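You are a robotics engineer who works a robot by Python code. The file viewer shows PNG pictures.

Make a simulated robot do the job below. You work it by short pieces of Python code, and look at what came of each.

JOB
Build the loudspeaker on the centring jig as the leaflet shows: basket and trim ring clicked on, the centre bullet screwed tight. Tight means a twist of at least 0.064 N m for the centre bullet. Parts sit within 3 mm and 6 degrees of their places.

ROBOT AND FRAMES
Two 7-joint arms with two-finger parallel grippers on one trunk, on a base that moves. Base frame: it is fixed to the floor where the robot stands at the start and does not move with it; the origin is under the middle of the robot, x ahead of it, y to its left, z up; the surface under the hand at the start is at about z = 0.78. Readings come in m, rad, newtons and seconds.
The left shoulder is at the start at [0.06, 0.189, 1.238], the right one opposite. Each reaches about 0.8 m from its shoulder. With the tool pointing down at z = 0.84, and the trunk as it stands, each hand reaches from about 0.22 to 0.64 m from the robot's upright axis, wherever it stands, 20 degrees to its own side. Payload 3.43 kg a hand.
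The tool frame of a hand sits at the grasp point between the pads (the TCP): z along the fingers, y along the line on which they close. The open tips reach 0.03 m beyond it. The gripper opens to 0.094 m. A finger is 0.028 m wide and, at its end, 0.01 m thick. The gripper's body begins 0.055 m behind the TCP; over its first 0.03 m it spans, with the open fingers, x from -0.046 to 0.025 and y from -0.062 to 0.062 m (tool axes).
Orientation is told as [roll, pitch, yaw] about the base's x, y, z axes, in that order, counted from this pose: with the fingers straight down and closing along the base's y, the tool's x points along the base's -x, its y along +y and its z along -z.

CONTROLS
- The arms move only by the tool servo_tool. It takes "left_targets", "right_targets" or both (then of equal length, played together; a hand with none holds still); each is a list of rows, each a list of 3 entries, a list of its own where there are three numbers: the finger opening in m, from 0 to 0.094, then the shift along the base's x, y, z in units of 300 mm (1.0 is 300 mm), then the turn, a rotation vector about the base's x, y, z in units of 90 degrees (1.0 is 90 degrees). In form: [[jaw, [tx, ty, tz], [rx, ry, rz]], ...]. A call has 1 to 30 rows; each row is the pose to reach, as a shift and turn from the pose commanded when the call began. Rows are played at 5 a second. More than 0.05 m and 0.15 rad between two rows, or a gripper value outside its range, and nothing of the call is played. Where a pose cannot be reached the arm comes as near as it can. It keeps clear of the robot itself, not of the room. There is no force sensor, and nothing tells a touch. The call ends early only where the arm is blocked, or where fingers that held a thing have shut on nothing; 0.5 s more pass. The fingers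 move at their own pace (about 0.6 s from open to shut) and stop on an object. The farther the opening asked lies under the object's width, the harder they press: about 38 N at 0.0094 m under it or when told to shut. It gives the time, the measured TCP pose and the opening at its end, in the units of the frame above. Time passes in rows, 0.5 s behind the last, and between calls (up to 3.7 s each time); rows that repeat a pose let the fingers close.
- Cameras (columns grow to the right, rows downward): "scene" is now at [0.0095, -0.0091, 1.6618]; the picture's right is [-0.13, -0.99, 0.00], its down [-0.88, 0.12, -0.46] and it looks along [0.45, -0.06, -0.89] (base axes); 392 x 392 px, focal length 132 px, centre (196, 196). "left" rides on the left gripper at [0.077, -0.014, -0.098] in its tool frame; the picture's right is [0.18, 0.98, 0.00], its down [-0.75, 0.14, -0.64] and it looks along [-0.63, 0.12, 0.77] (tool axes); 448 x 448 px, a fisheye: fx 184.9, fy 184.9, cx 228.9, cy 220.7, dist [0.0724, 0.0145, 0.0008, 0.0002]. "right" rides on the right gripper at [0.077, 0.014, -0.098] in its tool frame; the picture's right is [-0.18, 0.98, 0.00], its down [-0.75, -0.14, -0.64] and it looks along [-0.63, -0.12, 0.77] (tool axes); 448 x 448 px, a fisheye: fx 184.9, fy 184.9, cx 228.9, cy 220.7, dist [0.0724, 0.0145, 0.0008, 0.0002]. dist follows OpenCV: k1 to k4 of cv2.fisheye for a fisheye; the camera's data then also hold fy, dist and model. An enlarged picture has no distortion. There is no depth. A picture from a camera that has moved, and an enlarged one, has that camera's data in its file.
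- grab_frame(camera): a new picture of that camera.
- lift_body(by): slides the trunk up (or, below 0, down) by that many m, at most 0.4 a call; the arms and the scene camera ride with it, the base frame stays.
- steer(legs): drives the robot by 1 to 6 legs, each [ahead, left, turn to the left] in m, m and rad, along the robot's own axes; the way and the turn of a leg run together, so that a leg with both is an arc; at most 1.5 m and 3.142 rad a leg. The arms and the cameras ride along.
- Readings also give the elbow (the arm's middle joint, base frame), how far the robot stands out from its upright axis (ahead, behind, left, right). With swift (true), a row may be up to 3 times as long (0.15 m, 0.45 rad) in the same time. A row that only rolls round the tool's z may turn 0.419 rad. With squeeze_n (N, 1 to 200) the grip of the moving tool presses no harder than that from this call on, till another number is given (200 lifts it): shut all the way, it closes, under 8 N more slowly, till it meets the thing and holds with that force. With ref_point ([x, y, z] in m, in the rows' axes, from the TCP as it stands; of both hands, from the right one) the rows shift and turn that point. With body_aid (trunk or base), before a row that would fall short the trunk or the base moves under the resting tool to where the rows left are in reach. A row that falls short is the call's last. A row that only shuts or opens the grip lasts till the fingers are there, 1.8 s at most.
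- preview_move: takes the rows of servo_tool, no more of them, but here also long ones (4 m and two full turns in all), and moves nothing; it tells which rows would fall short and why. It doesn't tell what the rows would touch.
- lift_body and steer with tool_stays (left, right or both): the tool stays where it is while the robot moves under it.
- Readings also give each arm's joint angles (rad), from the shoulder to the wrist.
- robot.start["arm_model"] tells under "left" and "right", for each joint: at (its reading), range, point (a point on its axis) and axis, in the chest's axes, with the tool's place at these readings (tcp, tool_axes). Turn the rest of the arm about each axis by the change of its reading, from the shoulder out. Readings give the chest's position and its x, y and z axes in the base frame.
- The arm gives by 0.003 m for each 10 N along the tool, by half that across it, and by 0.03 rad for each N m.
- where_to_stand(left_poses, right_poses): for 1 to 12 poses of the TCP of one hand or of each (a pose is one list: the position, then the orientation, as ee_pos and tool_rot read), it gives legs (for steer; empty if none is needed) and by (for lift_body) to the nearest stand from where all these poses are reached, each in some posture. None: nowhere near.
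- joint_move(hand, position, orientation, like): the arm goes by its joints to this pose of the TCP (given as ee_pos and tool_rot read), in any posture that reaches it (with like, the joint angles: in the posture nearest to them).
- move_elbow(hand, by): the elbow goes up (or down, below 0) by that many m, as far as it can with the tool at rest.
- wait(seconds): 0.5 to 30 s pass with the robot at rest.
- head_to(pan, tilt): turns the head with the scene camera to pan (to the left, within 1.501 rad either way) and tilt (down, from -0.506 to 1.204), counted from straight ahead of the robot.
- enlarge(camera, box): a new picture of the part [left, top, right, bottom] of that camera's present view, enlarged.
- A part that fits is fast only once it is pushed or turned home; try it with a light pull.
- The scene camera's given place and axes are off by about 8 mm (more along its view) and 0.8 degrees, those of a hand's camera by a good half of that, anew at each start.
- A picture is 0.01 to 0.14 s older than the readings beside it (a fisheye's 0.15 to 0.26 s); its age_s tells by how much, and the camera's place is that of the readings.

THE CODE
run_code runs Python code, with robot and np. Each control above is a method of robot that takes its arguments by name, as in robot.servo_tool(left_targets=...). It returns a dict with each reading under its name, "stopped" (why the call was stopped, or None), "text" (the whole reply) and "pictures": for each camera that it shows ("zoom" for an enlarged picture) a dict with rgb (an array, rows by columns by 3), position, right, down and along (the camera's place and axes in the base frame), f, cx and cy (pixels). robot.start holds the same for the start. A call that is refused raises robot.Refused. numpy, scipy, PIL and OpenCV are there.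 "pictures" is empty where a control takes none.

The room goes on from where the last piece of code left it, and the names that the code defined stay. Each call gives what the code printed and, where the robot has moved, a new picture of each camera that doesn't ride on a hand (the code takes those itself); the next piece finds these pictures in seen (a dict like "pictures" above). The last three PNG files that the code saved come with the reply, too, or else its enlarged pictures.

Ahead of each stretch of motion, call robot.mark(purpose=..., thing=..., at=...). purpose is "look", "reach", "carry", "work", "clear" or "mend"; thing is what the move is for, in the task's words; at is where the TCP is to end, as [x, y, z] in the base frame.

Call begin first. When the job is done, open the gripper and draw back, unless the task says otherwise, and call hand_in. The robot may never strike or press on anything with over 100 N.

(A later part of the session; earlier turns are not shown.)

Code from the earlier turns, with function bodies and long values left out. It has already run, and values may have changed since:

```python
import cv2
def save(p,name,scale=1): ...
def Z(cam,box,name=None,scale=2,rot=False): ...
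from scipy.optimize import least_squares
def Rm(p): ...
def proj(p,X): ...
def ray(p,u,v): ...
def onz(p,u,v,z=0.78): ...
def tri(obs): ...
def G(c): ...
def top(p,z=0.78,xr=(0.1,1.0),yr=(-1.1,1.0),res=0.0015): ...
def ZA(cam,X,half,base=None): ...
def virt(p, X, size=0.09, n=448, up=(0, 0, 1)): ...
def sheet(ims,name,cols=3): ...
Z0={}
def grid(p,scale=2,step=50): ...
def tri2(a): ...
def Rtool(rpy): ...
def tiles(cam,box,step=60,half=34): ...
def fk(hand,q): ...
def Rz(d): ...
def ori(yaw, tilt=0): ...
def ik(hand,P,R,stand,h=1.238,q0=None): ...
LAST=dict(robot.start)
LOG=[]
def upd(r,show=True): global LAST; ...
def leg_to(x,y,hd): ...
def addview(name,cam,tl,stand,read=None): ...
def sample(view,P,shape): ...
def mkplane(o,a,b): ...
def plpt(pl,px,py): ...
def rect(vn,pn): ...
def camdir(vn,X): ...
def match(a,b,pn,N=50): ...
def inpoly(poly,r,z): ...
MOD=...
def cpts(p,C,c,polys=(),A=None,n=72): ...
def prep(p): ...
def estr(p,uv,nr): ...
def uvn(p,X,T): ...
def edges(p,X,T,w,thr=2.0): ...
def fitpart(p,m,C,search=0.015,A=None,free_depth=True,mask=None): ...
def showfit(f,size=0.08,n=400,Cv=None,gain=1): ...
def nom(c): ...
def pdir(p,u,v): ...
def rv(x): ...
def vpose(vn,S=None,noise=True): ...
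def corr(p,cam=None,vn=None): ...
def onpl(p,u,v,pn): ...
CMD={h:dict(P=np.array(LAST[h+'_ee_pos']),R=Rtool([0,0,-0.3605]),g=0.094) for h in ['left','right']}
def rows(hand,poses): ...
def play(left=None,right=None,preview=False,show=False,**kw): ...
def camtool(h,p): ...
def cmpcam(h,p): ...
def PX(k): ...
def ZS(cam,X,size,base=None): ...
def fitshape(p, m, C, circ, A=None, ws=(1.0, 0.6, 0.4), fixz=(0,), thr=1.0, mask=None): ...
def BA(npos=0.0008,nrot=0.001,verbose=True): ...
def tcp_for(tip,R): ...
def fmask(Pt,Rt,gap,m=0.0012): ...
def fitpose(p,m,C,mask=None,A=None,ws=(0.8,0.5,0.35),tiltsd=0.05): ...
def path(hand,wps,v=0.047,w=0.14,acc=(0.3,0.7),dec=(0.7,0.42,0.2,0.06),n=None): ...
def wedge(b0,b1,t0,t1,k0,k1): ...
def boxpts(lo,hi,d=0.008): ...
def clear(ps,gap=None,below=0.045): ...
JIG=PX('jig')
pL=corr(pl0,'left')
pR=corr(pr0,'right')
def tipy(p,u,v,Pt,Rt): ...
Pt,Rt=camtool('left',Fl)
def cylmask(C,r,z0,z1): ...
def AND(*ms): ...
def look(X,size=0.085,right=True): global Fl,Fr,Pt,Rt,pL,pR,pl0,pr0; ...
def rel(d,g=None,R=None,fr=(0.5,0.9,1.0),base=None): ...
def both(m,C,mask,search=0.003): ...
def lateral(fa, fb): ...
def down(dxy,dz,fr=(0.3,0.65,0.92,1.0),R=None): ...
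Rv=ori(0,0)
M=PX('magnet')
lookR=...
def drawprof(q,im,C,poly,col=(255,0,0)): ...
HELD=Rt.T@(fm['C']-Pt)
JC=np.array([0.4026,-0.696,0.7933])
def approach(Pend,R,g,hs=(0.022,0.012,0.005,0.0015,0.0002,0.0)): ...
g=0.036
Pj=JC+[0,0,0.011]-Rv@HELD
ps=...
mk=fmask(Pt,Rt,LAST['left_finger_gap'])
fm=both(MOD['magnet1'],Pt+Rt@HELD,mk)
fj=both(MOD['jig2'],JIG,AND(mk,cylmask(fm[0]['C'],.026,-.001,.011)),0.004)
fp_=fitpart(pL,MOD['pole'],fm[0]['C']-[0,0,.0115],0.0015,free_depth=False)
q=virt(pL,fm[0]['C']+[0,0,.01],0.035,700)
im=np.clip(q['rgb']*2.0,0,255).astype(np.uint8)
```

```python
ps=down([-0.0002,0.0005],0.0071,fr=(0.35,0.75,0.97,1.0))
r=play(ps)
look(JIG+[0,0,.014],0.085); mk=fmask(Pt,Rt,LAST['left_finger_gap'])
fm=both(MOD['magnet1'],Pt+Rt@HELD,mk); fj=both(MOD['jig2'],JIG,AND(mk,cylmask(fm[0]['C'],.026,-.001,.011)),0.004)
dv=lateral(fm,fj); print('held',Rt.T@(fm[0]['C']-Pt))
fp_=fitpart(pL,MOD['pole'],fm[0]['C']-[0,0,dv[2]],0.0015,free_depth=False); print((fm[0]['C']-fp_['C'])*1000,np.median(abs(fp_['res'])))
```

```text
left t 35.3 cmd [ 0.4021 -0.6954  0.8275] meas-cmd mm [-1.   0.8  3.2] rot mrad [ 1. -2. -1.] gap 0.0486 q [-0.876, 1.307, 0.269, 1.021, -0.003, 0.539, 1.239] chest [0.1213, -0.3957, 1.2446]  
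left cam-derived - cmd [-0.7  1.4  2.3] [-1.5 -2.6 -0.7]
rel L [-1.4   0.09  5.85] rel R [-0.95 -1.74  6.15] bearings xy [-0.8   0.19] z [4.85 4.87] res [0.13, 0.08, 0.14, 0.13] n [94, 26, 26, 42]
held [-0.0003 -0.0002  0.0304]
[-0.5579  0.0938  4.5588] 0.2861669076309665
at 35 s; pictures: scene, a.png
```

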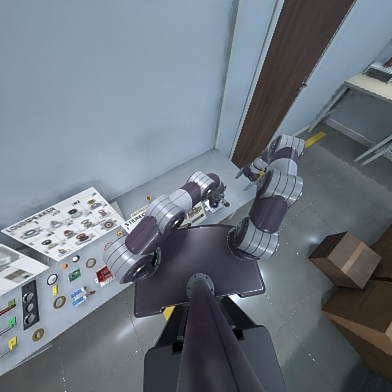

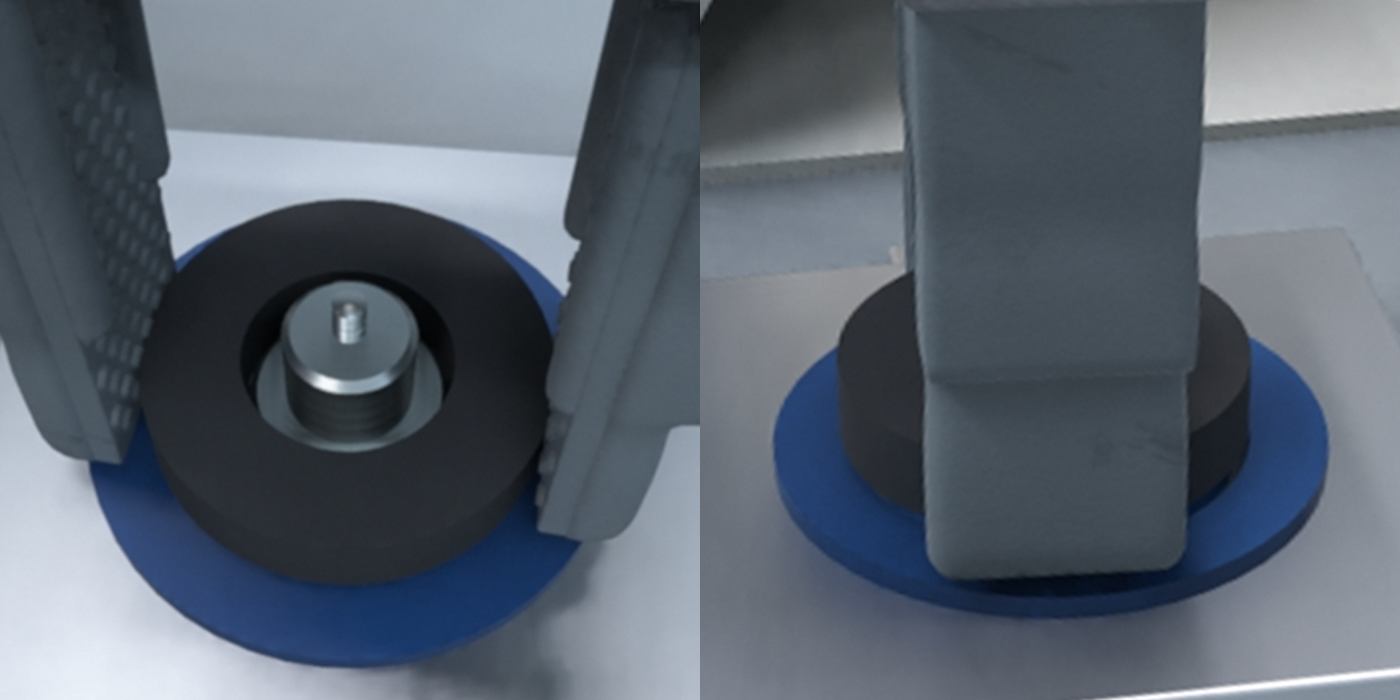

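```python
c=CMD['left']; P1=c['P']+[0.0005,0,-0.0003]
r=play([(P1,c['R'],c['g']),(P1,c['R'],0.062)])
PLT=PX('plate'); DY=0.17; g=0.062
ps=path('left',[([0.403,-0.693,0.95],Rv,g),([0.42,-0.61,1.10],Rv,g),([0.49,-0.38,1.13],Rv,g),([0.49,-0.10,1.125],ori(8),g),([0.38,0.13,1.03],ori(22),g),([PLT[0]+.005,PLT[1]-DY,0.93],ori(30),g)])
clear(ps,below=0)
r=play(ps,preview=True)
if 'every row' in r['text']:
    robot.mark(purpose='reach',thing='top plate',at=(PLT+[0,0,0.0305]).tolist())
    r=play(ps)
    im=lookR(); a=fitpart(pR,MOD['magnet1'],JIG+[0,0,.0045],0.003,mask=cylmask(JIG,.009,0,.028)); b=fitpart(pR,MOD['jig2'],JIG,0.003,mask=cylmask(JIG,.027,0,.018)); print('magnet in jig',a['C']-b['C'],b['C'],fitpose(pR,MOD['magnet1'],a['C'],cylmask(JIG,.009,0,.028))['A'][:,2])
    Fl=G('left'); sheet([im,grid(Fl,700/448)[::-1,::-1]],'a.png',2)
```

```text
left t 36.0 cmd [ 0.4026 -0.6954  0.8272] meas-cmd mm [-1.5  0.3 -0.2] rot mrad [ 1. -2. -2.] gap 0.0621 q [-0.876, 1.316, 0.267, 1.016, -0.002, 0.539, 1.237] chest [0.1216, -0.3962, 1.2445]  
32 rows; clearance mm [ 43  44  46  47  51  50  51  53  44  42  44  48  50  50  50  51  51  52
  54  73 103 137 171 204 238 256 267 278 289 297 302 304]
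Traceback (most recent call last):
  File "code38", line 7, in <module>
    r=play(ps,preview=True)
  File "code17", line 38, in play
    if preview: r=robot.preview_move(**a); print(r['text']); return r
                  ~~~~~~~~~~~~~~~~~~^^^^^
Refused: the rows must be a list of 1 to 30 entries
at 36 s; pictures: scene
```

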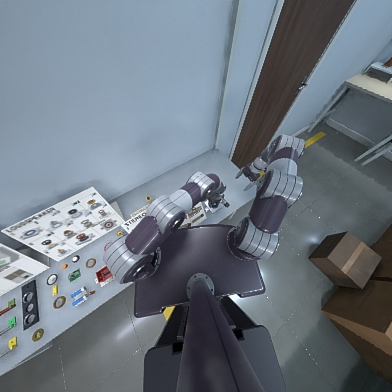

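```python
ps=path('left',[([0.403,-0.692,0.95],Rv,g),([0.42,-0.61,1.095],Rv,g),([0.48,-0.38,1.125],Rv,g),([0.48,-0.12,1.115],ori(8),g),([0.37,0.11,1.02],ori(22),g),([PLT[0]+.01,PLT[1]-DY-.01,0.93],ori(30),g)],v=0.049,dec=(0.7,0.35,0.1))
clear(ps,below=0)
r=play(ps,preview=True)
if 'every row' in r['text']:
    robot.mark(purpose='reach',thing='top plate',at=(PLT+[0,0,0.0305]).tolist())
    r=play(ps)
    im=lookR(); a=fitpart(pR,MOD['magnet1'],JIG+[0,0,.0045],0.003,mask=cylmask(JIG,.009,0,.028)); b=fitpart(pR,MOD['jig2'],JIG,0.003,mask=cylmask(JIG,.027,0,.018)); print('magnet in jig',a['C']-b['C'],b['C'],fitpose(pR,MOD['magnet1'],a['C'],cylmask(JIG,.009,0,.028))['A'][:,2])
    Fl=G('left'); sheet([im,grid(Fl,700/448)[::-1,::-1]],'a.png',2)
```

```text
29 rows; clearance mm [ 43  44  46  47  50  48  51  46  39  38  42  44  45  43  42  41  40  40
  64 102 139 175 213 252 269 280 290 297 300]
every row is in reach
left t 42.8 cmd [0.2547 0.2475 0.93  ] meas-cmd mm [-1.5 -0.4  0.7] rot mrad [ 2.2  0.1 -0.6] gap 0.0622 q [1.909, 1.0, 0.33, 1.176, 0.0, 0.634, -1.025] chest [0.1208, -0.3933, 1.2432]  
magnet in jig [-0.0009 -0.0016  0.0061] [ 0.4034 -0.694   0.7938] [0.0009 0.0001 1.    ]
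at 43 s; pictures: scene, a.png
```

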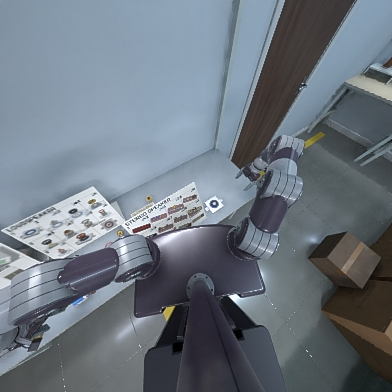

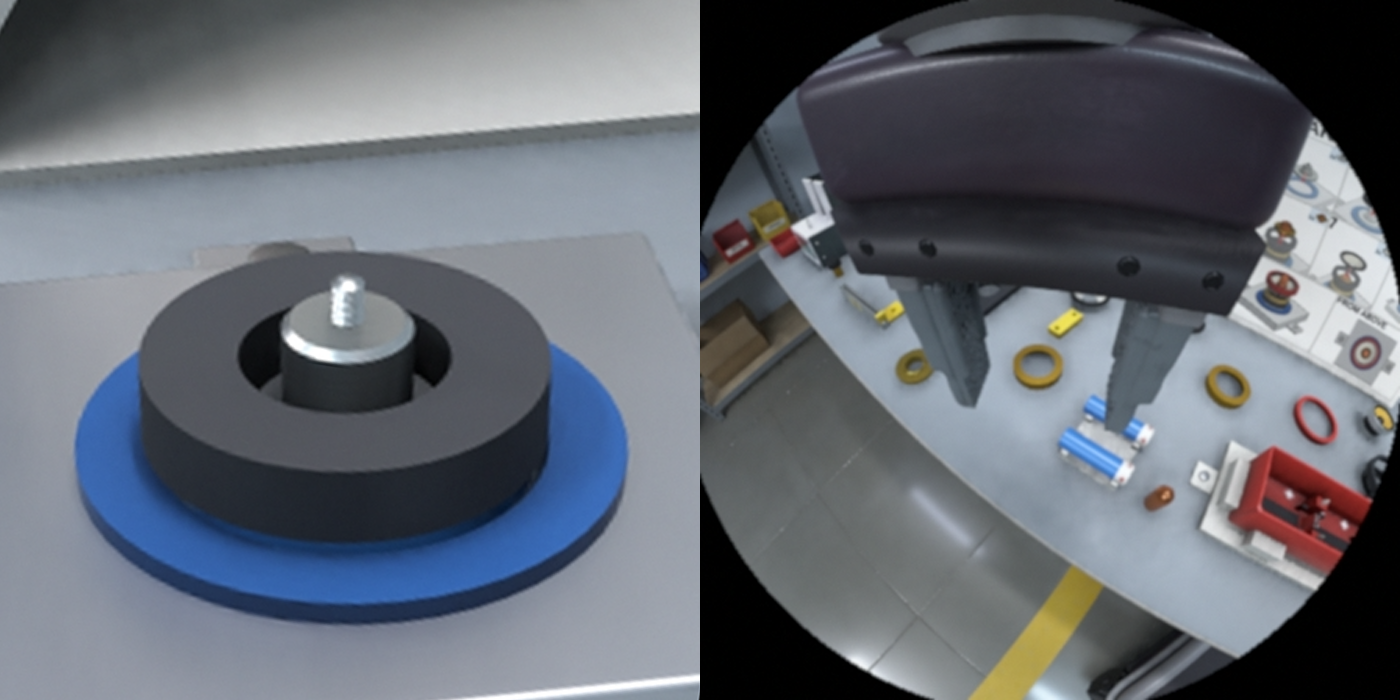

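```python
MAGOFF=a['C']-b['C']
pb=corr(ZS('left',[0.288,0.156,0.796],0.06,Fl),'left'); ZB=[pb]
pp=corr(ZS('left',PLT,0.08,Fl),'left'); prail=corr(ZS('left',[0.25,0.53,0.83],0.16,Fl),'left')
sheet([virt(pb,[0.288,0.156,0.796],0.06,450)['rgb'],virt(pp,PLT,0.07,450)['rgb'],virt(prail,[0.25,0.53,0.83],0.16,450)['rgb']],'b.png')
HOME=list(LAST['robot x, y, heading'])
def drive(x,y,hd):
    b0=list(LAST['robot x, y, heading']); r=upd(robot.steer(legs=[leg_to(x,y,hd)]),False); b1=r['robot x, y, heading']; Q=rv([0,0,b1[2]-b0[2]])
    for h in CMD:
        CMD[h]['P']=Q@(CMD[h]['P']-[b0[0],b0[1],0])+[b1[0],b1[1],0]; CMD[h]['R']=Q@CMD[h]['R']
        print(h,CMD[h]['P'],'meas-cmd',((np.array(r[h+'_ee_pos'])-CMD[h]['P'])*1000).round(1),r[h+'_finger_gap'])
    print(r['time'],b1,r['stopped'])
    return r
r=drive(HOME[0]-0.01,HOME[1]+DY,np.degrees(HOME[2]))
Rg=ori(30)
if not r['stopped']:
    ps=path('left',[(PLT+[0,-0.001,0.042],Rg,0.062)],v=0.03,dec=(0.7,0.42,0.2,0.06,0.01))
    r=play(ps)
    look(PLT+[0,0,.004],0.09,right=False); mk=fmask(Pt,Rt,LAST['left_finger_gap'])
    fp=fitpart(pL,MOD['plate'],PLT,0.008,mask=mk); print(fp['C'],'rel',fp['C']-Pt,np.median(abs(fp['res'])))
    sheet([showfit(fp,0.08,800)],'a.png',1)
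```

```text
left [0.2475 0.4099 0.93  ] meas-cmd [-2.7  5.4 -0.5] 0.0622
right [ 0.3875 -0.7393  0.9405] meas-cmd [3.3 7.2 1.3] 0.094
44.7 [0.1086, -0.2304, -0.362] None
left t 46.8 cmd [0.2447 0.4265 0.823 ] meas-cmd mm [-1.4  3.6  0.8] rot mrad [-0.9 -0.5 -1.6] gap 0.0622 q [1.916, 1.393, 0.25, 0.859, 0.0, 0.639, -1.031] chest [0.1109, -0.2264, 1.2436]  
left cam-derived - cmd [-2.8  4.3  0.3] [ 0.5  0.2 -5.5]
[0.2432 0.4244 0.7801] rel [ 0.0013 -0.0063 -0.0433] 0.5402866798996304
at 47 s; pictures: scene, b.png, a.png
```

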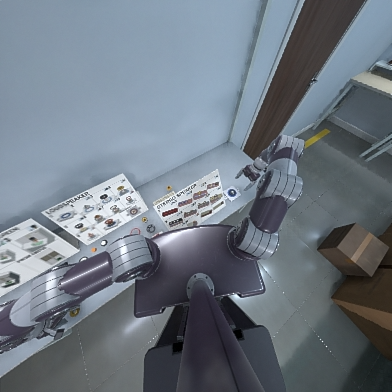

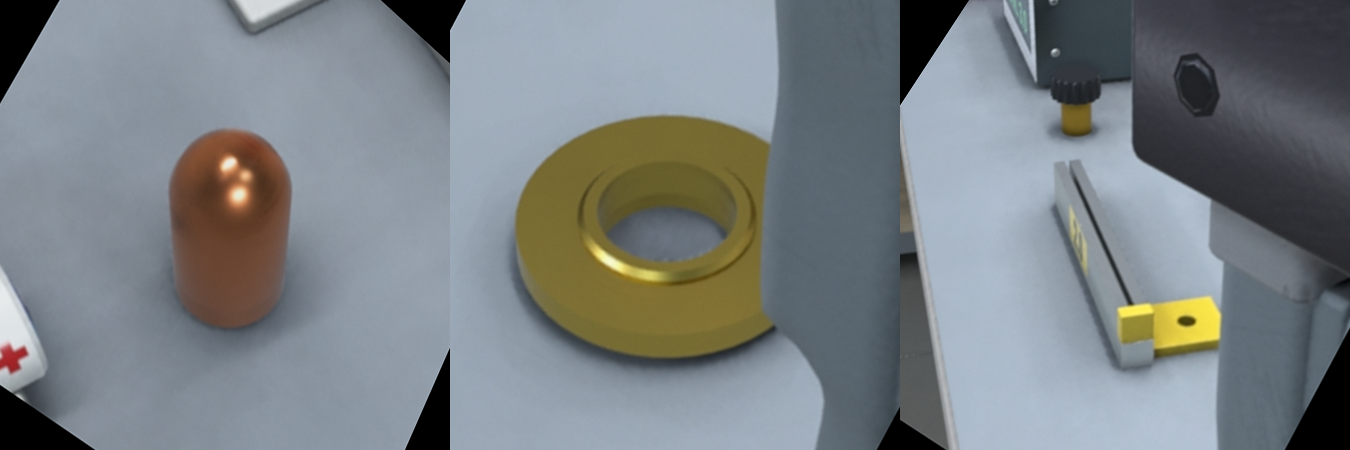

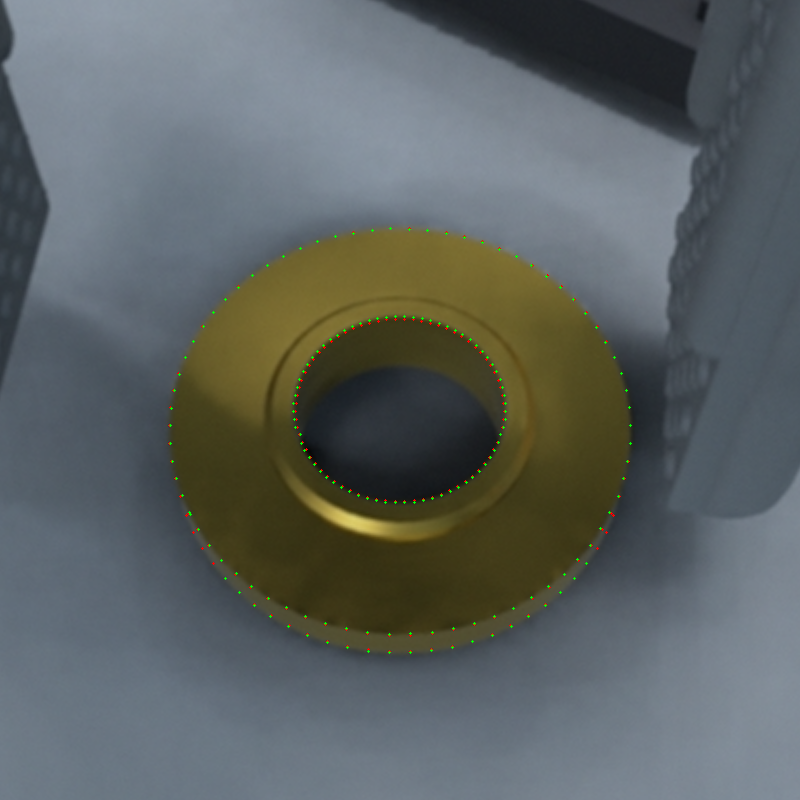

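```python
C=fp['C']; 
for z in (0.7805,):
    o=pL['position']; X=C+[0,0,.0045]; X=o+(X-o)*((z+.0068-o[2])/(X[2]-o[2])); X[2]=z
    f=fitshape(pL,None,X,[(23.1,6.8),(23.1,2.3,[(-60,60)]),(10.3,9.2),(10.3,0,[(-180,-135),(135,180)]),(13,6.8,[(-60,60)])])
    print(f['C']-Pt)
ims=[showfit(f,0.06,600,gain=1.4)]
m=dict(polys=[],circ=[(23.1,6.8,'far'),(23.1,2.3,[(-60,60)]),(10.3,9.2,[(-70,70)]),(10.3,0,[(-180,-135),(135,180)])])
for p_ in (pp,corr(Z0['left','plate'],vn='l0')):
    f0=fitpart(p_,m,PLT,0.006,free_depth=False); o=p_['position']; X=o+(f0['C']-o)*((0.7805-o[2])/(f0['C'][2]-o[2]))
    f2=fitshape(p_,None,X,m['circ']); ims.append(showfit(f2,0.06,450))
sheet(ims,'a.png')
```

```text
[0.242  0.4236 0.7805] [(np.float64(22.93), np.float64(6.8), 120), (np.float64(22.95), np.float64(1.74), 35), (np.float64(10.47), np.float64(8.85), 120), (np.float64(10.6), np.float64(-1.21), 30), (np.float64(13.08), np.float64(6.26), 39)] 0.07
[ 0.0001 -0.0072 -0.0428]
[0.2426 0.4229 0.7805] [(np.float64(23.0), np.float64(6.8), 43), (np.float64(23.04), np.float64(1.57), 35), (np.float64(10.42), np.float64(8.48), 46), (np.float64(10.52), np.float64(-1.07), 30)] 0.05
[0.245  0.4261 0.7805] [(np.float64(23.1), np.float64(6.8), 56), (np.float64(22.97), np.float64(1.81), 19), (np.float64(10.47), np.float64(9.02), 46), (np.float64(10.43), np.float64(-0.75), 30)] 0.05
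at 47 s; pictures: a.png
```

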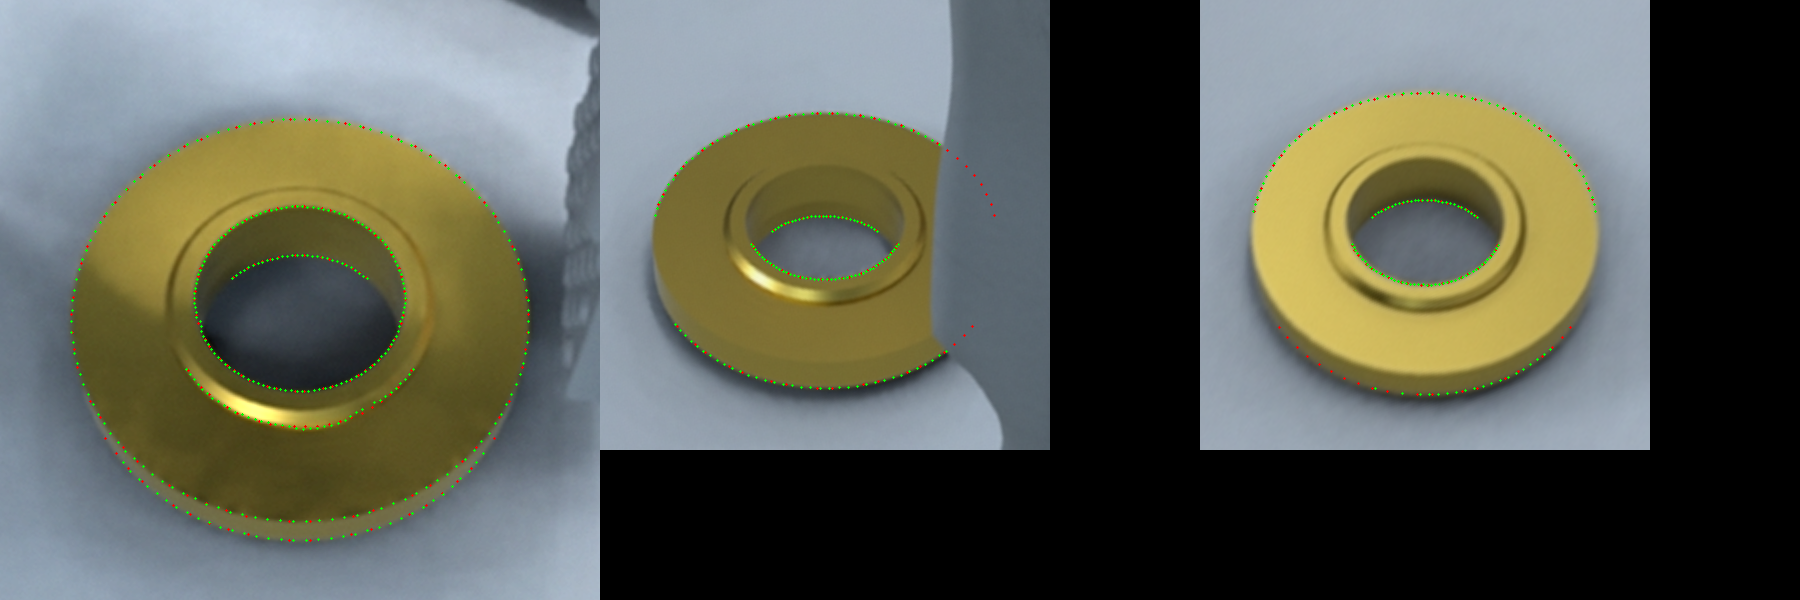

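```python
MOD['plate']=dict(polys=[[(10.5,0),(12.5,0),(12.5,2.8),(23,2.8),(23,7.9),(13.3,7.9),(13.3,9),(12.3,9.9),(10.5,9.9)]],circ=[(23,7.9,[(-180,-85),(85,180)]),(23,2.8,[(-70,70)]),(10.5,9.9,[(-100,100)]),(10.5,0,[(-180,-135),(135,180)])])
c=CMD['left']; ps=[(c['P']+np.array(d)*.001,c['R'],gg) for d,gg in (([.2,-3.5,-2],.062),([.4,-6.8,-7],.062),([.5,-7.1,-11.3],.058),([.5,-7.1,-12.5],.056),([.5,-7.1,-12.5],.032))]
r=play(ps)
look(PLT+[-.002,-.004,.004],0.08,right=False); mk=fmask(Pt,Rt,LAST['left_finger_gap'])
fp=fitpart(pL,MOD['plate'],Pt-[0,0,.032],0.004,mask=mk); HELD=Rt.T@(fp['C']-Pt); print(fp['C'],'held',HELD,np.median(abs(fp['res'])),fitpose(pL,MOD['plate'],fp['C'],mk)['A'][:,2])
sheet([showfit(fp,0.08,800)],'a.png',1)
```

```text
left t 48.4 cmd [0.2452 0.4194 0.8105] meas-cmd mm [-1.9  2.7  1.1] rot mrad [-0.1  2.2  3.4] gap 0.0447 q [1.913, 1.407, 0.265, 0.862, -0.003, 0.607, -1.021] chest [0.1109, -0.2263, 1.2436]  
left cam-derived - cmd [-1.8  4.1  1. ] [-1.7  3.5  2.6]
[0.2431 0.4231 0.781 ] held [ 0.0004 -0.0001  0.0305] 0.47408495024402125 [-0.0085  0.0279  0.9996]
at 48 s; pictures: scene, a.png
```

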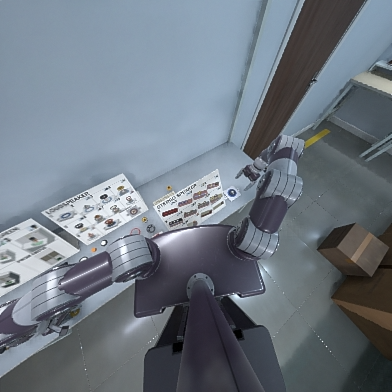

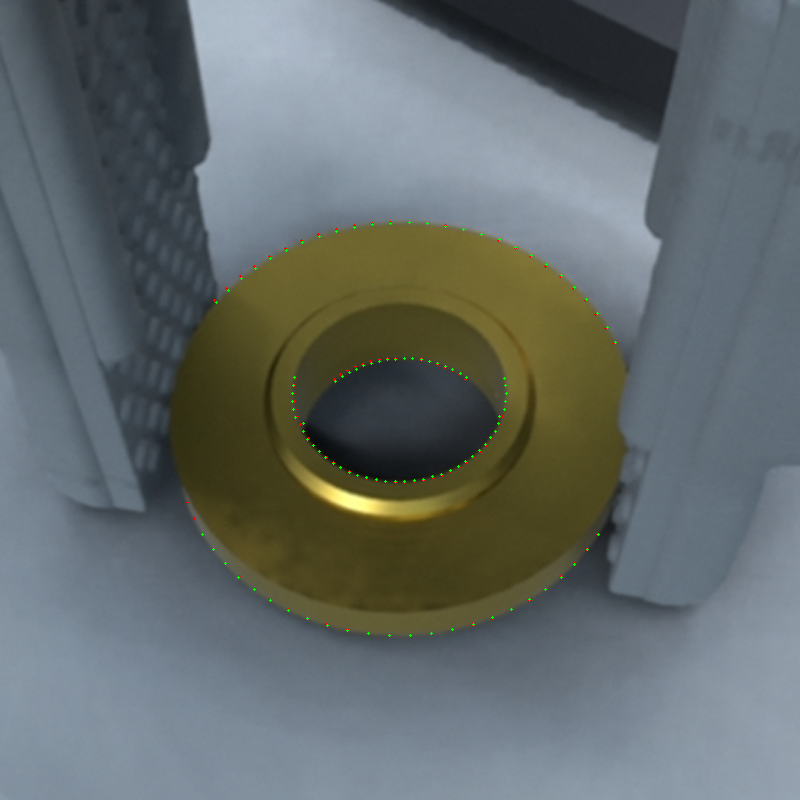

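```python
g=0.032
robot.mark(purpose='carry',thing='top plate',at=(JC+[0,0,0.0455]).tolist())
ps=path('left',[([0.247,0.417,0.87],ori(30),g),([0.33,0.33,0.99],ori(24),g)],v=0.04,acc=(0.15,0.45,0.8),dec=(0.7,0.35,0.1))
r=play(ps)
def heldfit(k,search=0.003):
    global HELD,HA
    look(CMD['left']['P']+CMD['left']['R']@HELD+[0,0,.006],0.08,right=False); mk=fmask(Pt,Rt,LAST['left_finger_gap'])
    f=fitpart(pL,MOD[k],Pt+Rt@HELD,search,mask=mk); g_=fitpose(pL,MOD[k],f['C'],mk,ws=(1.0,0.7,0.5,0.35)); HELD=Rt.T@(g_['C']-Pt); HA=Rt.T@g_['A'][:,2]
    print('held',HELD,'axis in tool',HA,'res',np.median(abs(g_['res']))); sheet([showfit(g_,0.08,700)],'a.png',1); return g_
heldfit('plate')
print(HOME)
```

```text
left t 50.9 cmd [0.33 0.33 0.99] meas-cmd mm [ 0.   5.1 -0.1] rot mrad [ 1.7 -1.4  5.1] gap 0.0447 q [1.705, 0.634, 0.463, 1.525, 0.005, 0.518, -0.922] chest [0.1112, -0.2268, 1.2436]  
left cam-derived - cmd [-2.   4.2  0.2] [-0.8 -0.9  5.9]
held [ 0.0002 -0.0002  0.0308] axis in tool [ 0.0185  0.0259 -0.9995] res 0.22822693123223417
[0.1191, -0.3935, -0.357]
at 51 s; pictures: scene, a.png
```

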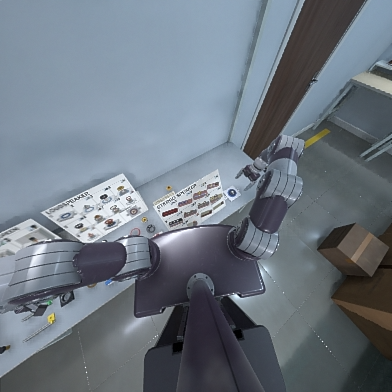

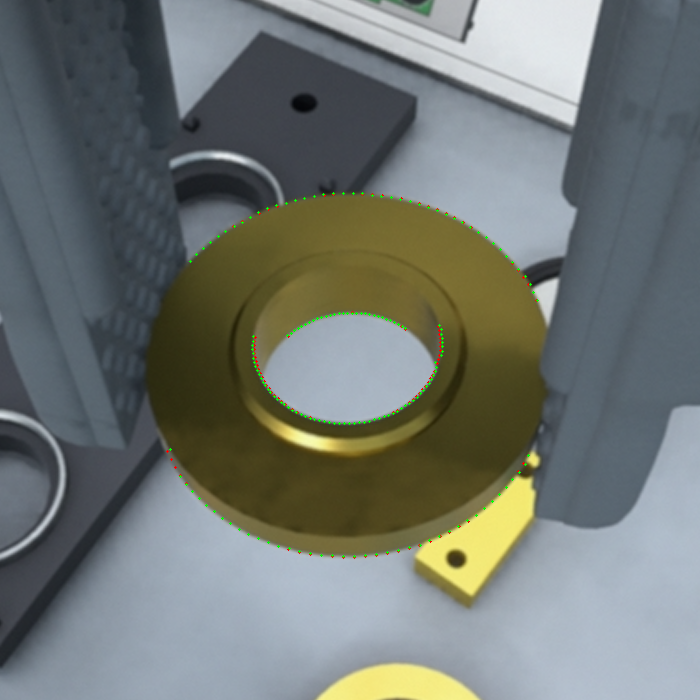

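```python
print([l['robot x, y, heading'] for l in LOG[-6:]],[l['chest position'] for l in LOG[-6:]])
pcone=corr(ZS('left',PX('cone')+[0,0,.008],0.08,Fl),'left')
r=drive(HOME[0],HOME[1],np.degrees(HOME[2]))
Pj=JC+[0,0,0.031]-Rv@HELD
ps=path('left',[([0.43,0.01,1.09],ori(14),g),([0.48,-0.16,1.125],ori(6),g),([0.48,-0.38,1.13],Rv,g),([0.42,-0.61,1.10],Rv,g),(Pj+[0,0.002,0.11],Rv,g),(Pj+[0,0,0.036],Rv,g)],v=0.046,acc=(0.3,0.7),dec=(0.8,0.5))+approach(Pj,Rv,g)
clear(ps,0.05,0.031)
if not r['stopped']:
    r=play(ps)
    look(JIG+[0,0,.024],0.085); mk=fmask(Pt,Rt,LAST['left_finger_gap']); print(r['robot x, y, heading'])
```

```text
[[0.1191, -0.3935, -0.357], [0.1191, -0.3935, -0.357], [0.1086, -0.2304, -0.362], [0.1086, -0.2306, -0.362], [0.1086, -0.2306, -0.362], [0.1086, -0.2306, -0.362]] [[0.1216, -0.3962, 1.2445], [0.1208, -0.3933, 1.2432], [0.1116, -0.2235, 1.2436], [0.1109, -0.2264, 1.2436], [0.1109, -0.2263, 1.2436], [0.1112, -0.2268, 1.2436]]
left [0.3374 0.1762 0.99  ] meas-cmd [ 0.2 -3.6  1. ] 0.0447
right [ 0.3981 -0.893   0.9405] meas-cmd [ 3.5 -0.4 -0.7] 0.094
52.7 [0.1177, -0.3851, -0.359] None
32 rows; clearance mm [256 253 238 206 173 135  95  61  43  43  45  47  48  49  49  47  43  39
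  38  41  44  53  56  50  48  47  46  46  45  45  45  45]
Traceback (most recent call last):
  File "code44", line 9, in <module>
    r=play(ps)
  File "code17", line 39, in play
    r=upd(robot.servo_tool(**a,**kw),show)
          ~~~~~~~~~~~~~~~~^^^^^^^^^^
Refused: the rows must be a list of 1 to 30 entries
at 53 s; pictures: scene, 328_zoom.png
```

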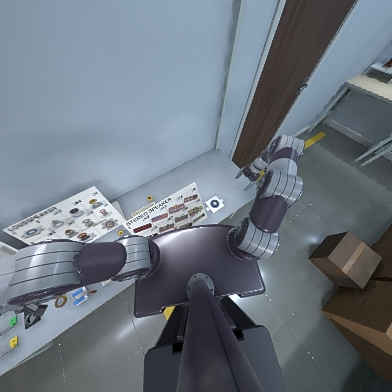

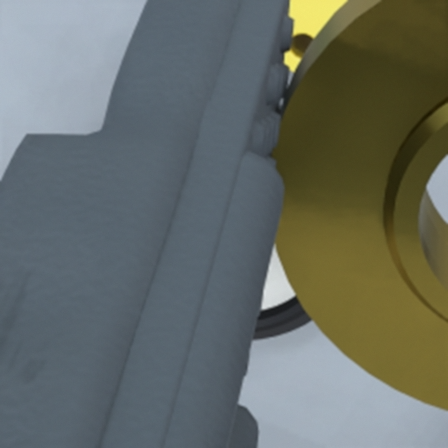

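```python
ps=path('left',[([0.43,0.01,1.09],ori(14),g),([0.48,-0.16,1.125],ori(6),g),([0.48,-0.38,1.13],Rv,g),([0.42,-0.61,1.10],Rv,g),(Pj+[0,0.002,0.11],Rv,g),(Pj+[0,0,0.036],Rv,g)],v=0.049,acc=(0.3,0.7),dec=(0.8,0.5))+approach(Pj,Rv,g,(0.02,0.009,0.003,0.0005,0))
clear(ps,0.05,0.031)
r=play(ps)
look(JIG+[0,0,.024],0.085); mk=fmask(Pt,Rt,LAST['left_finger_gap']); print(r['robot x, y, heading'])
```

```text
30 rows; clearance mm [256 253 235 202 167 126  86  53  43  44  46  47  48  49  48  45  40  38
  40  43  51  56  51  48  47  46  45  45  45  45]
left t 59.6 cmd [ 0.4028 -0.6958  0.8551] meas-cmd mm [-1.8 -2.   1.3] rot mrad [2. 0. 8.] gap 0.0447 q [-0.885, 1.239, 0.325, 0.984, -0.002, 0.593, 1.251] chest [0.1221, -0.3914, 1.2477]  
left cam-derived - cmd [-0.5 -2.3 -0.3] [2.6 1.4 5.5]
[0.1177, -0.385, -0.359]
at 60 s; pictures: scene, a.png
```

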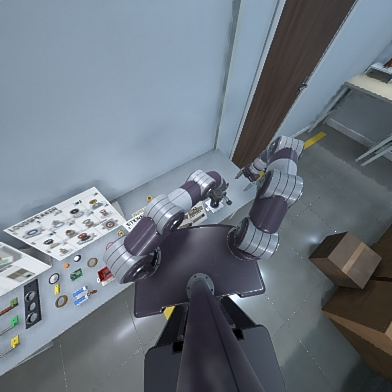

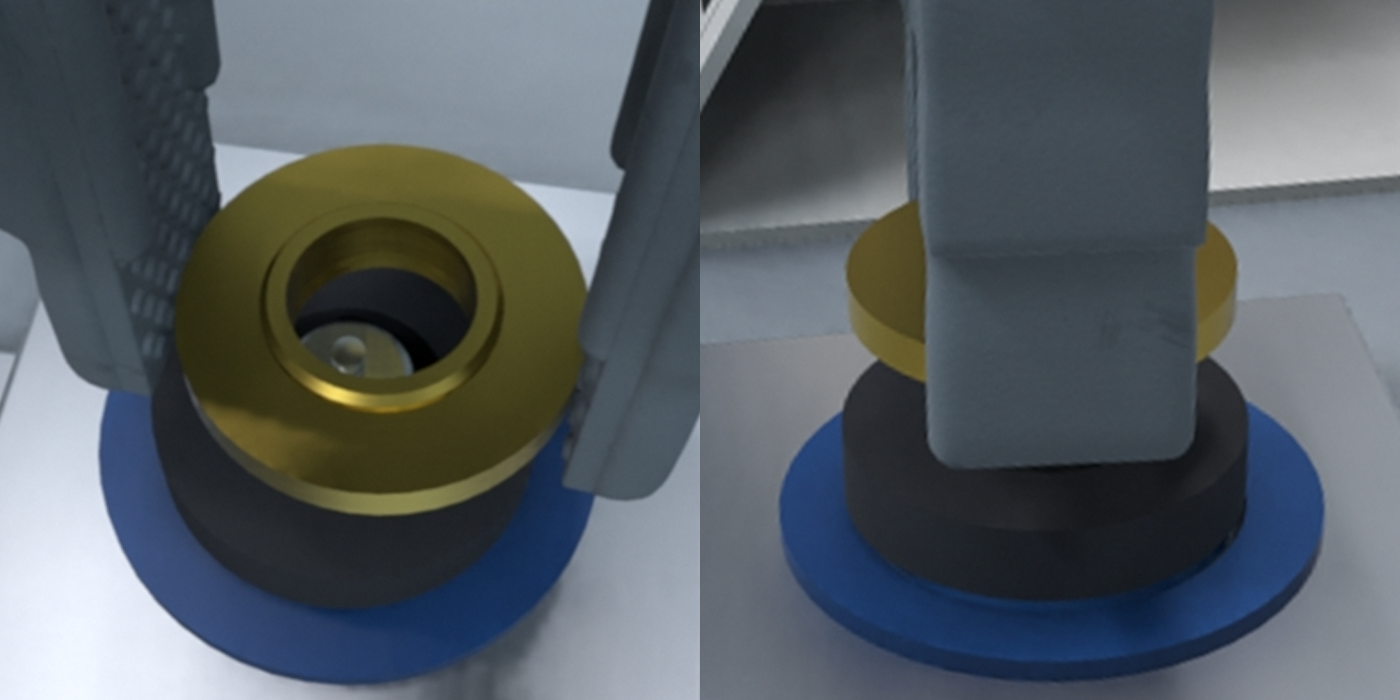

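```python
from scipy.ndimage import binary_dilation
def occgrid(m,grow=0.5):
    key='og%.1f'%grow
    if key not in m:
        im=np.zeros((600,500),np.uint8)
        for pl in m['polys']: cv2.fillPoly(im,[np.array([(r*10,z*10+50) for r,z in pl]).round().astype(np.int32)],1)
        k=int(grow*10)*2+1; m[key]=cv2.dilate(im,cv2.getStructuringElement(cv2.MORPH_ELLIPSE,(k,k)))>0
    return m[key]
def solidmask(m,C,A=np.eye(3)):
    og=occgrid(m,0.7)
    def f(p,X):
        d=p['position']-X; d=d/np.linalg.norm(d,axis=1,keepdims=True); S=((X[:,None]+d[:,None]*np.arange(0.0018,0.12,0.0004)[None,:,None]-C)@A)*1000
        r=np.clip((np.hypot(S[...,0],S[...,1])*10).astype(int),0,499); z=np.clip((S[...,2]*10+50).astype(int),0,599); return ~og[z,r].any(1)
    return f
def joint(pics,base,parts,mk=None,ws=(1.2,0.7,0.45,0.35),show=True,size=0.085,gain=1.3):
    # parts: dicts m, off (m), tilt (2), sd (mm), tsd (rad); base: stack foot per picture
    base=[np.array(b,float) for b in base]; parts=[dict(q,off=np.array(q['off'],float),tilt=np.array(q.get('tilt',(0,0)),float)) for q in parts]
    off0=[q['off'].copy() for q in parts]; t0=[q['tilt'].copy() for q in parts]; nb=3*len(pics)
    Af=lambda t:rv([-t[1],t[0],0])
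    for w in ws:
        ob=[]
        for i,p in enumerate(pics):
            d=base[i]-p['position']; e1=np.cross(d,[0,0,1.]); e1/=np.linalg.norm(e1); ppm=np.linalg.norm(proj(p,base[i]+e1*.001)-proj(p,base[i]))
            for j,q in enumerate(parts):
                cs=q['m'].get('circ%d'%p.get('id',i),q['m']['circ'])
                if not cs: continue
                C=base[i]+q['off']; A=Af(q['tilt']); o=[cpts(p,C,c,q['m']['polys'],A,n=120 if c[0]>15 else 60) for c in cs]; L=np.vstack([x[0] for x in o]);T=np.vstack([x[1] for x in o])
                if len(L)==0: continue
                ms=[solidmask(s['m'],base[i]+s['off'],Af(s['tilt'])) for s in parts if s is not q]+([mk] if mk else [])
                k=AND(*ms)(p,C+L) if ms else np.ones(len(L),bool); L,T=L[k],T[k]
                if len(L)<2: continue
                e,nr,ok=edges(p,C+L,T,max(2.2,w*ppm),1.3); ob.append((i,j,L[ok],e[ok],nr[ok]))
        def F(x,det=False):
            o=[]
            for i,j,L,e,nr in ob:
                y=x[nb+5*j:nb+5*j+5]; X=base[i]+x[3*i:3*i+3]*.001+parts[j]['off']+y[:3]*.001+L@Af(y[3:]*.01).T; o.append(((proj(pics[i],X)-e)*nr).sum(1) if len(L) else np.zeros(0))
            if det: return o
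            for j,q in enumerate(parts):
                y=x[nb+5*j:nb+5*j+5]; o.append(np.tile(np.r_[((q['off']-off0[j])*1000+y[:3])/q['sd'],(q['tilt']-t0[j]+y[3:]*.01)/q['tsd']]*.1,25))
            return np.concatenate(o)
        r=least_squares(F,np.zeros(nb+5*len(parts)),loss='soft_l1',f_scale=.3); det=F(r.x,True)
        for i in range(len(pics)): base[i]=base[i]+r.x[3*i:3*i+3]*.001
        for j,q in enumerate(parts): y=r.x[nb+5*j:nb+5*j+5]; q['off']=q['off']+y[:3]*.001; q['tilt']=q['tilt']+y[3:]*.01
    print('base',[b.round(4).tolist() for b in base])
    for j,q in enumerate(parts): print(q['n'],'off',(q['off']*1000).round(2),'tilt',(q['tilt']*1000).round(1),[(len(d),round(float(np.median(abs(d))),2)) for o,d in zip(ob,det) if o[1]==j and len(d)])
    if show:
        ims=[]
        for i,p in enumerate(pics):
            oo=[o for o in ob if o[0]==i]; ims.append(showfit(dict(p=p,C=base[i],L=np.vstack([parts[o[1]]['off']+o[2] for o in oo]),e=np.vstack([o[3] for o in oo])),size,700,base[i]+[0,0,max(q['off'][2] for q in parts)/2+.006],gain))
        sheet(ims,'a.png',len(ims))
    return base,parts
def part(n,off,sd=0.3,tsd=0.003,tilt=(0,0),m=None): return dict(n=n,m=m or MOD[n],off=np.array(off)*.001,sd=np.array(sd),tsd=tsd,tilt=tilt)
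MOD['magnet2']=dict(polys=MOD['magnet']['polys'],circ=[(24.95,10,[(-180,-80),(80,180)]),(24.95,0,[(-75,75)])])
fj=both(MOD['jig2'],JIG,AND(mk,cylmask(JIG,.028,.004,.04)),0.005)
fp=both(MOD['plate'],Pt+Rt@HELD,mk,0.004); dv=lateral(fp,fj)
base,ps_=joint([pL,pR],[f['C'] for f in fj],[part('jig2',[0,0,0],.01,.002),part('magnet2',[-.8,0,4.7],.4),part('plate',dv*1000,5,.05,(Rt@HA)[:2])],mk,ws=(1.8,1.2,.7,.45,.35))
print('held',Rt.T@(base[0]+ps_[-1]['off']-Pt))
```

```text
rel L [-2.   -4.26 31.99] rel R [-1.38 -3.22 30.42] bearings xy [-1.45 -4.13] z [31.04 30.96] res [0.34, 0.33, 0.18, 0.11] n [111, 23, 27, 40]
base [[0.4035, -0.6941, 0.7935], [0.4035, -0.6938, 0.794]]
jig2 off [ 0. -0. -0.] tilt [-0.9  1.7] [(40, 0.31), (72, 0.14)]
magnet2 off [-0.94  0.13  4.92] tilt [ 0.2 -1.9] [(49, 0.1), (72, 0.22)]
plate off [-1.55 -4.24 30.85] tilt [-4.7 25.3] [(137, 0.11), (37, 0.06)]
held [ 0.0003 -0.0003  0.0304]
at 60 s; pictures: a.png
```

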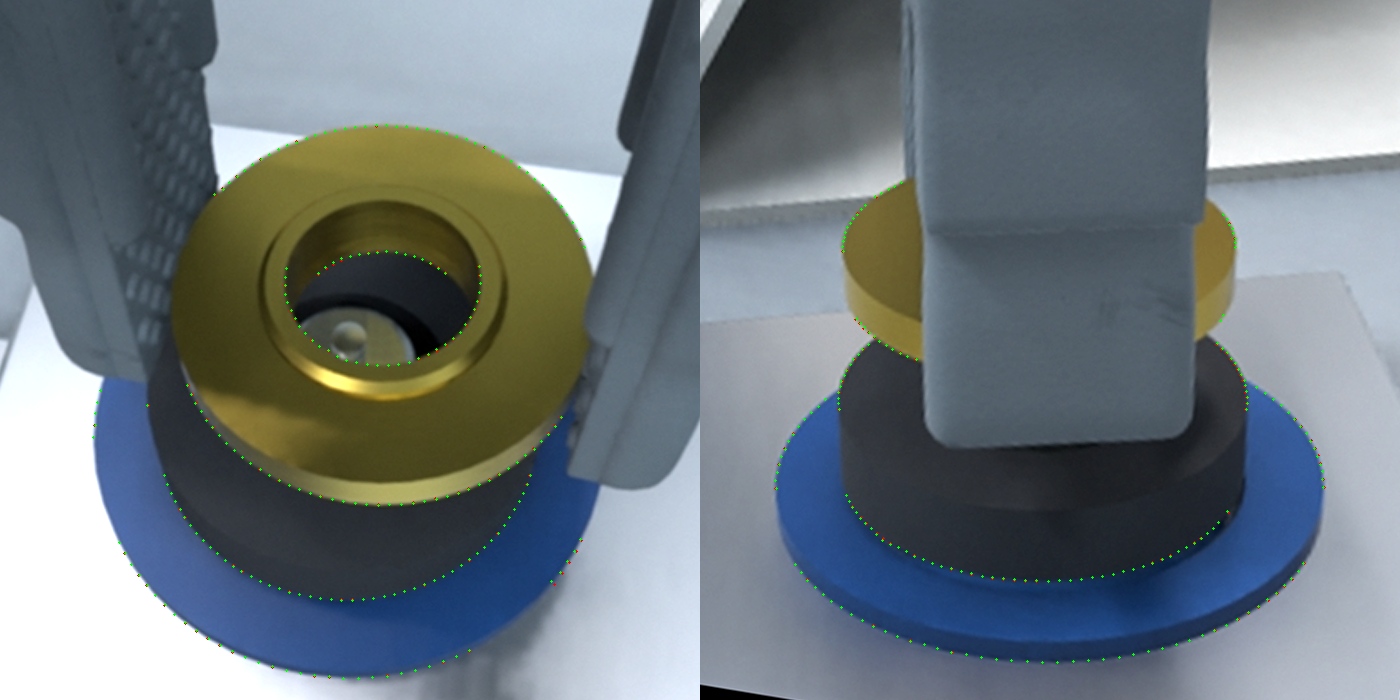

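```python
def mv(ds,g=None,R=None):
    c=CMD['left']; return [(c['P']+np.array(d)*.001,c['R'] if R is None else R,c['g'] if g is None else g) for d in ds]
r=play(mv([[.5,2.5,-2],[.9,4.2,-6.5],[.9,4.2,-11.5],[.9,4.2,-13.8],[.9,4.2,-14.3],[.9,4.2,-14.35]]))
look(JIG+[0,0,.018],0.085); mk=fmask(Pt,Rt,LAST['left_finger_gap'])
def measure(stack,held,guess,tilt=(0,0),rm=.028,hm=.04,**kw):
    global base,PARTS
    fj=both(MOD['jig2'],JIG,AND(mk,cylmask(JIG,rm,.004,hm)),0.005)
    b0=Pt+Rt@HELD-np.array(guess)*.001; o=pL['position']; d=fj[0]['C']-o; d/=np.linalg.norm(d); b0=o+d*((b0-o)@d)
    base,PARTS=joint([pL,pR],[b0,fj[1]['C']],[part('jig2',[0,0,0],.01,.002)]+stack+[part(held,guess,5,.05,tilt)],mk,ws=(1.8,1.2,.7,.45,.35),**kw)
    print('held',Rt.T@(base[0]+PARTS[-1]['off']-Pt))
HELD=np.array([0.0003,-0.0003,0.0304])
measure([part('magnet2',[-.9,0.1,4.9],.3)],'plate',[-.9,0,16.5],(-.005,.025))
```

```text
left t 60.9 cmd [ 0.4037 -0.6916  0.8408] meas-cmd mm [-0.9 -2.5  1.1] rot mrad [2. 0. 8.] gap 0.0447 q [-0.881, 1.272, 0.326, 0.965, -0.002, 0.578, 1.248] chest [0.1221, -0.3914, 1.2477]  
left cam-derived - cmd [-0.8 -1.2  0.8] [ 3.9 -0.   5.5]
base [[0.4035, -0.6935, 0.794], [0.4037, -0.6931, 0.7935]]
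jig2 off [0. 0. 0.] tilt [-1.   1.2] [(42, 0.28), (72, 0.14)]
magnet2 off [-0.97  0.04  4.89] tilt [1.7 1.3] [(43, 0.05), (60, 0.16)]
plate off [-0.9   0.59 17.04] tilt [-7.  22.6] [(122, 0.12), (40, 0.08)]
held [ 0.0002 -0.0003  0.0305]
at 61 s; pictures: scene, a.png
```

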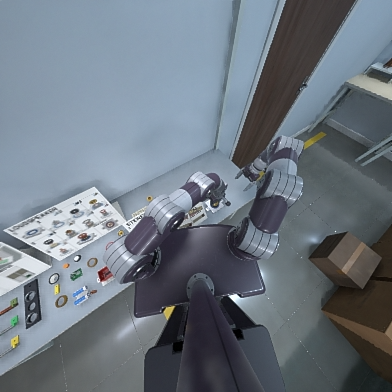

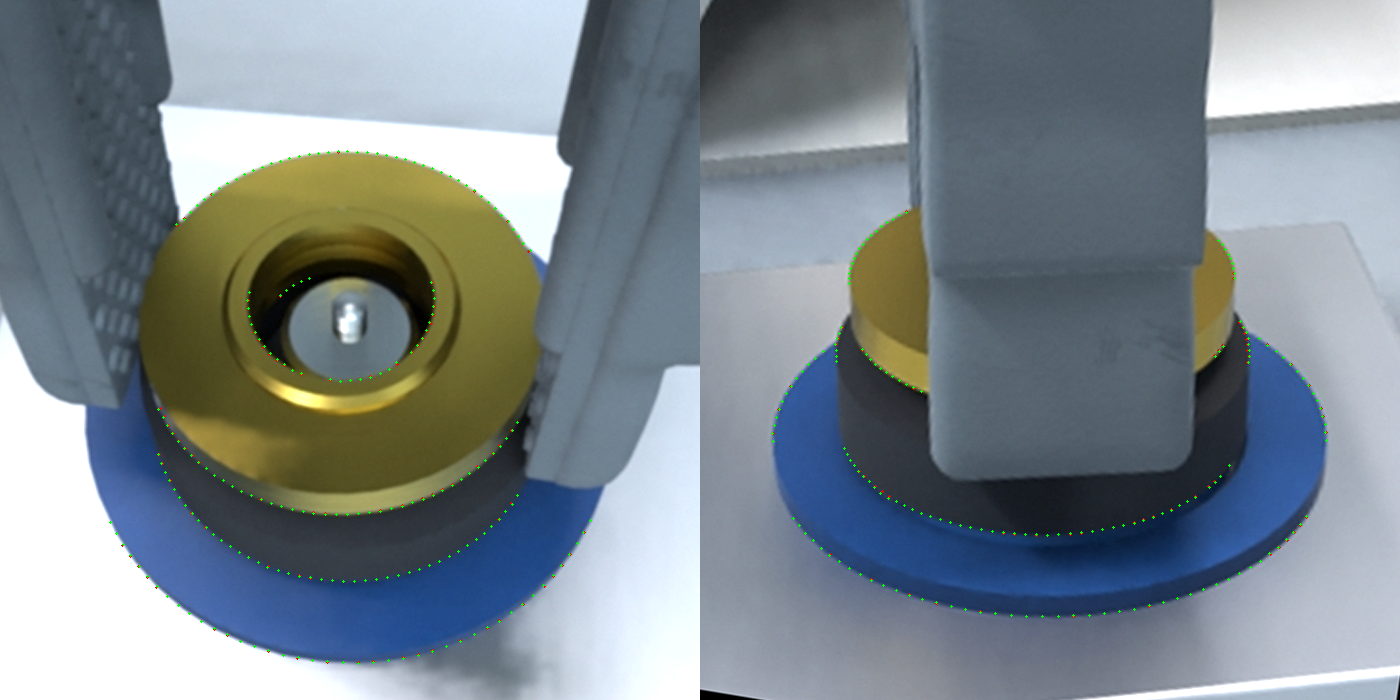

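```python
r=play(mv([[0,-.55,-1.0],[0,-.55,-2.6],[0,-.55,-3.2],[0,-.55,-3.25]]))
look(JIG+[0,0,.018],0.085); mk=fmask(Pt,Rt,LAST['left_finger_gap'])
measure([part('magnet2',[-.9,0.1,4.9],.3)],'plate',[-.9,0,14.2],(-.005,.02))
```

```text
left t 61.8 cmd [ 0.4037 -0.6921  0.8375] meas-cmd mm [-1.4 -3.2  1.6] rot mrad [2. 0. 8.] gap 0.0447 q [-0.881, 1.285, 0.323, 0.955, -0.002, 0.579, 1.248] chest [0.1221, -0.3914, 1.2477]  
left cam-derived - cmd [-1.1 -2.   2.2] [3.2 2.4 3.4]
base [[0.4033, -0.6944, 0.7946], [0.4036, -0.6932, 0.7935]]
jig2 off [0. 0. 0.] tilt [-1.   1.1] [(43, 0.28), (72, 0.13)]
magnet2 off [-0.96  0.05  4.87] tilt [1.4 1.7] [(42, 0.11), (54, 0.18)]
plate off [-1.04  0.05 14.59] tilt [-3.6 23.3] [(117, 0.12), (40, 0.07)]
held [ 0.0002 -0.0003  0.0305]
at 62 s; pictures: scene, a.png
```

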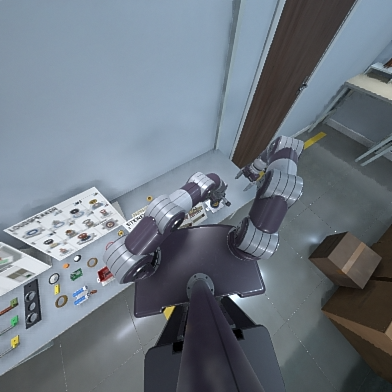

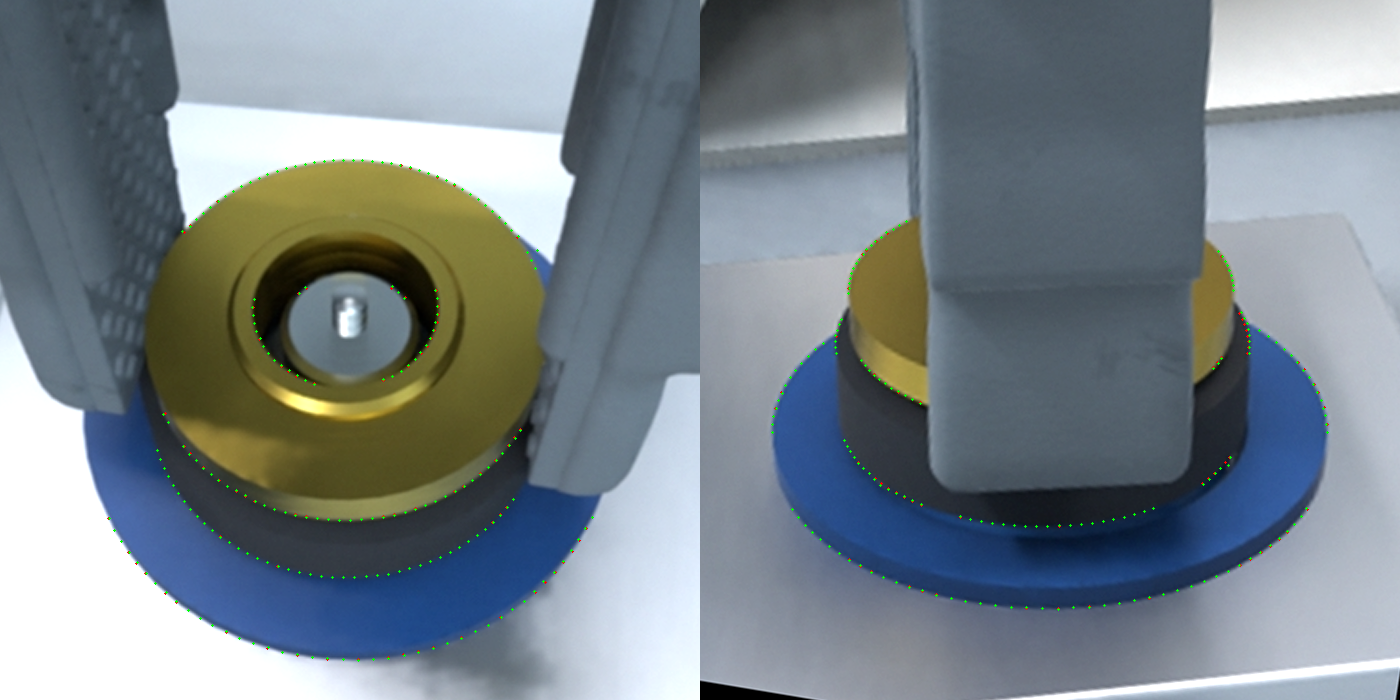

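```python
JC=CMD['left']['P']+Rv@HELD-np.array([-1.04,0.05,14.1])*.001; print('jig centre in command coordinates',JC)
robot.mark(purpose='clear',thing='top plate',at=CMD['left']['P'].tolist())
r=play(mv([[0,0,0]],g=0.058))
look(JIG+[0,0,.018],0.085); mk=fmask(Pt,Rt,LAST['left_finger_gap']-0.003,0.003)
HELD=HELD+[0,0,.002]
measure([part('magnet2',[-.9,0.1,4.9],.3)],'plate',[-.9,0,12.3],(0,0))
```

```text
jig centre in command coordinates [ 0.4044 -0.6925  0.793 ]
left t 62.4 cmd [ 0.4037 -0.6921  0.8375] meas-cmd mm [-1.2 -3.2  1.6] rot mrad [4. 0. 8.] gap 0.0578 q [-0.881, 1.285, 0.321, 0.953, -0.002, 0.583, 1.248] chest [0.1221, -0.3913, 1.2477]  
left cam-derived - cmd [-1.  -2.   2.1] [4.5 2.9 3.4]
base [[0.4034, -0.6944, 0.7949], [0.4037, -0.6929, 0.7932]]
jig2 off [ 0.  0. -0.] tilt [-0.6 -0.7] [(46, 0.5), (72, 0.11)]
magnet2 off [-0.99 -0.06  4.93] tilt [ 0.9 -0.4] [(53, 0.09), (27, 0.22)]
plate off [-1.13  0.26 12.17] tilt [4.4 1.2] [(134, 0.16), (24, 0.09)]
held [ 0.0003 -0.0001  0.0326]
at 62 s; pictures: scene, a.png
```

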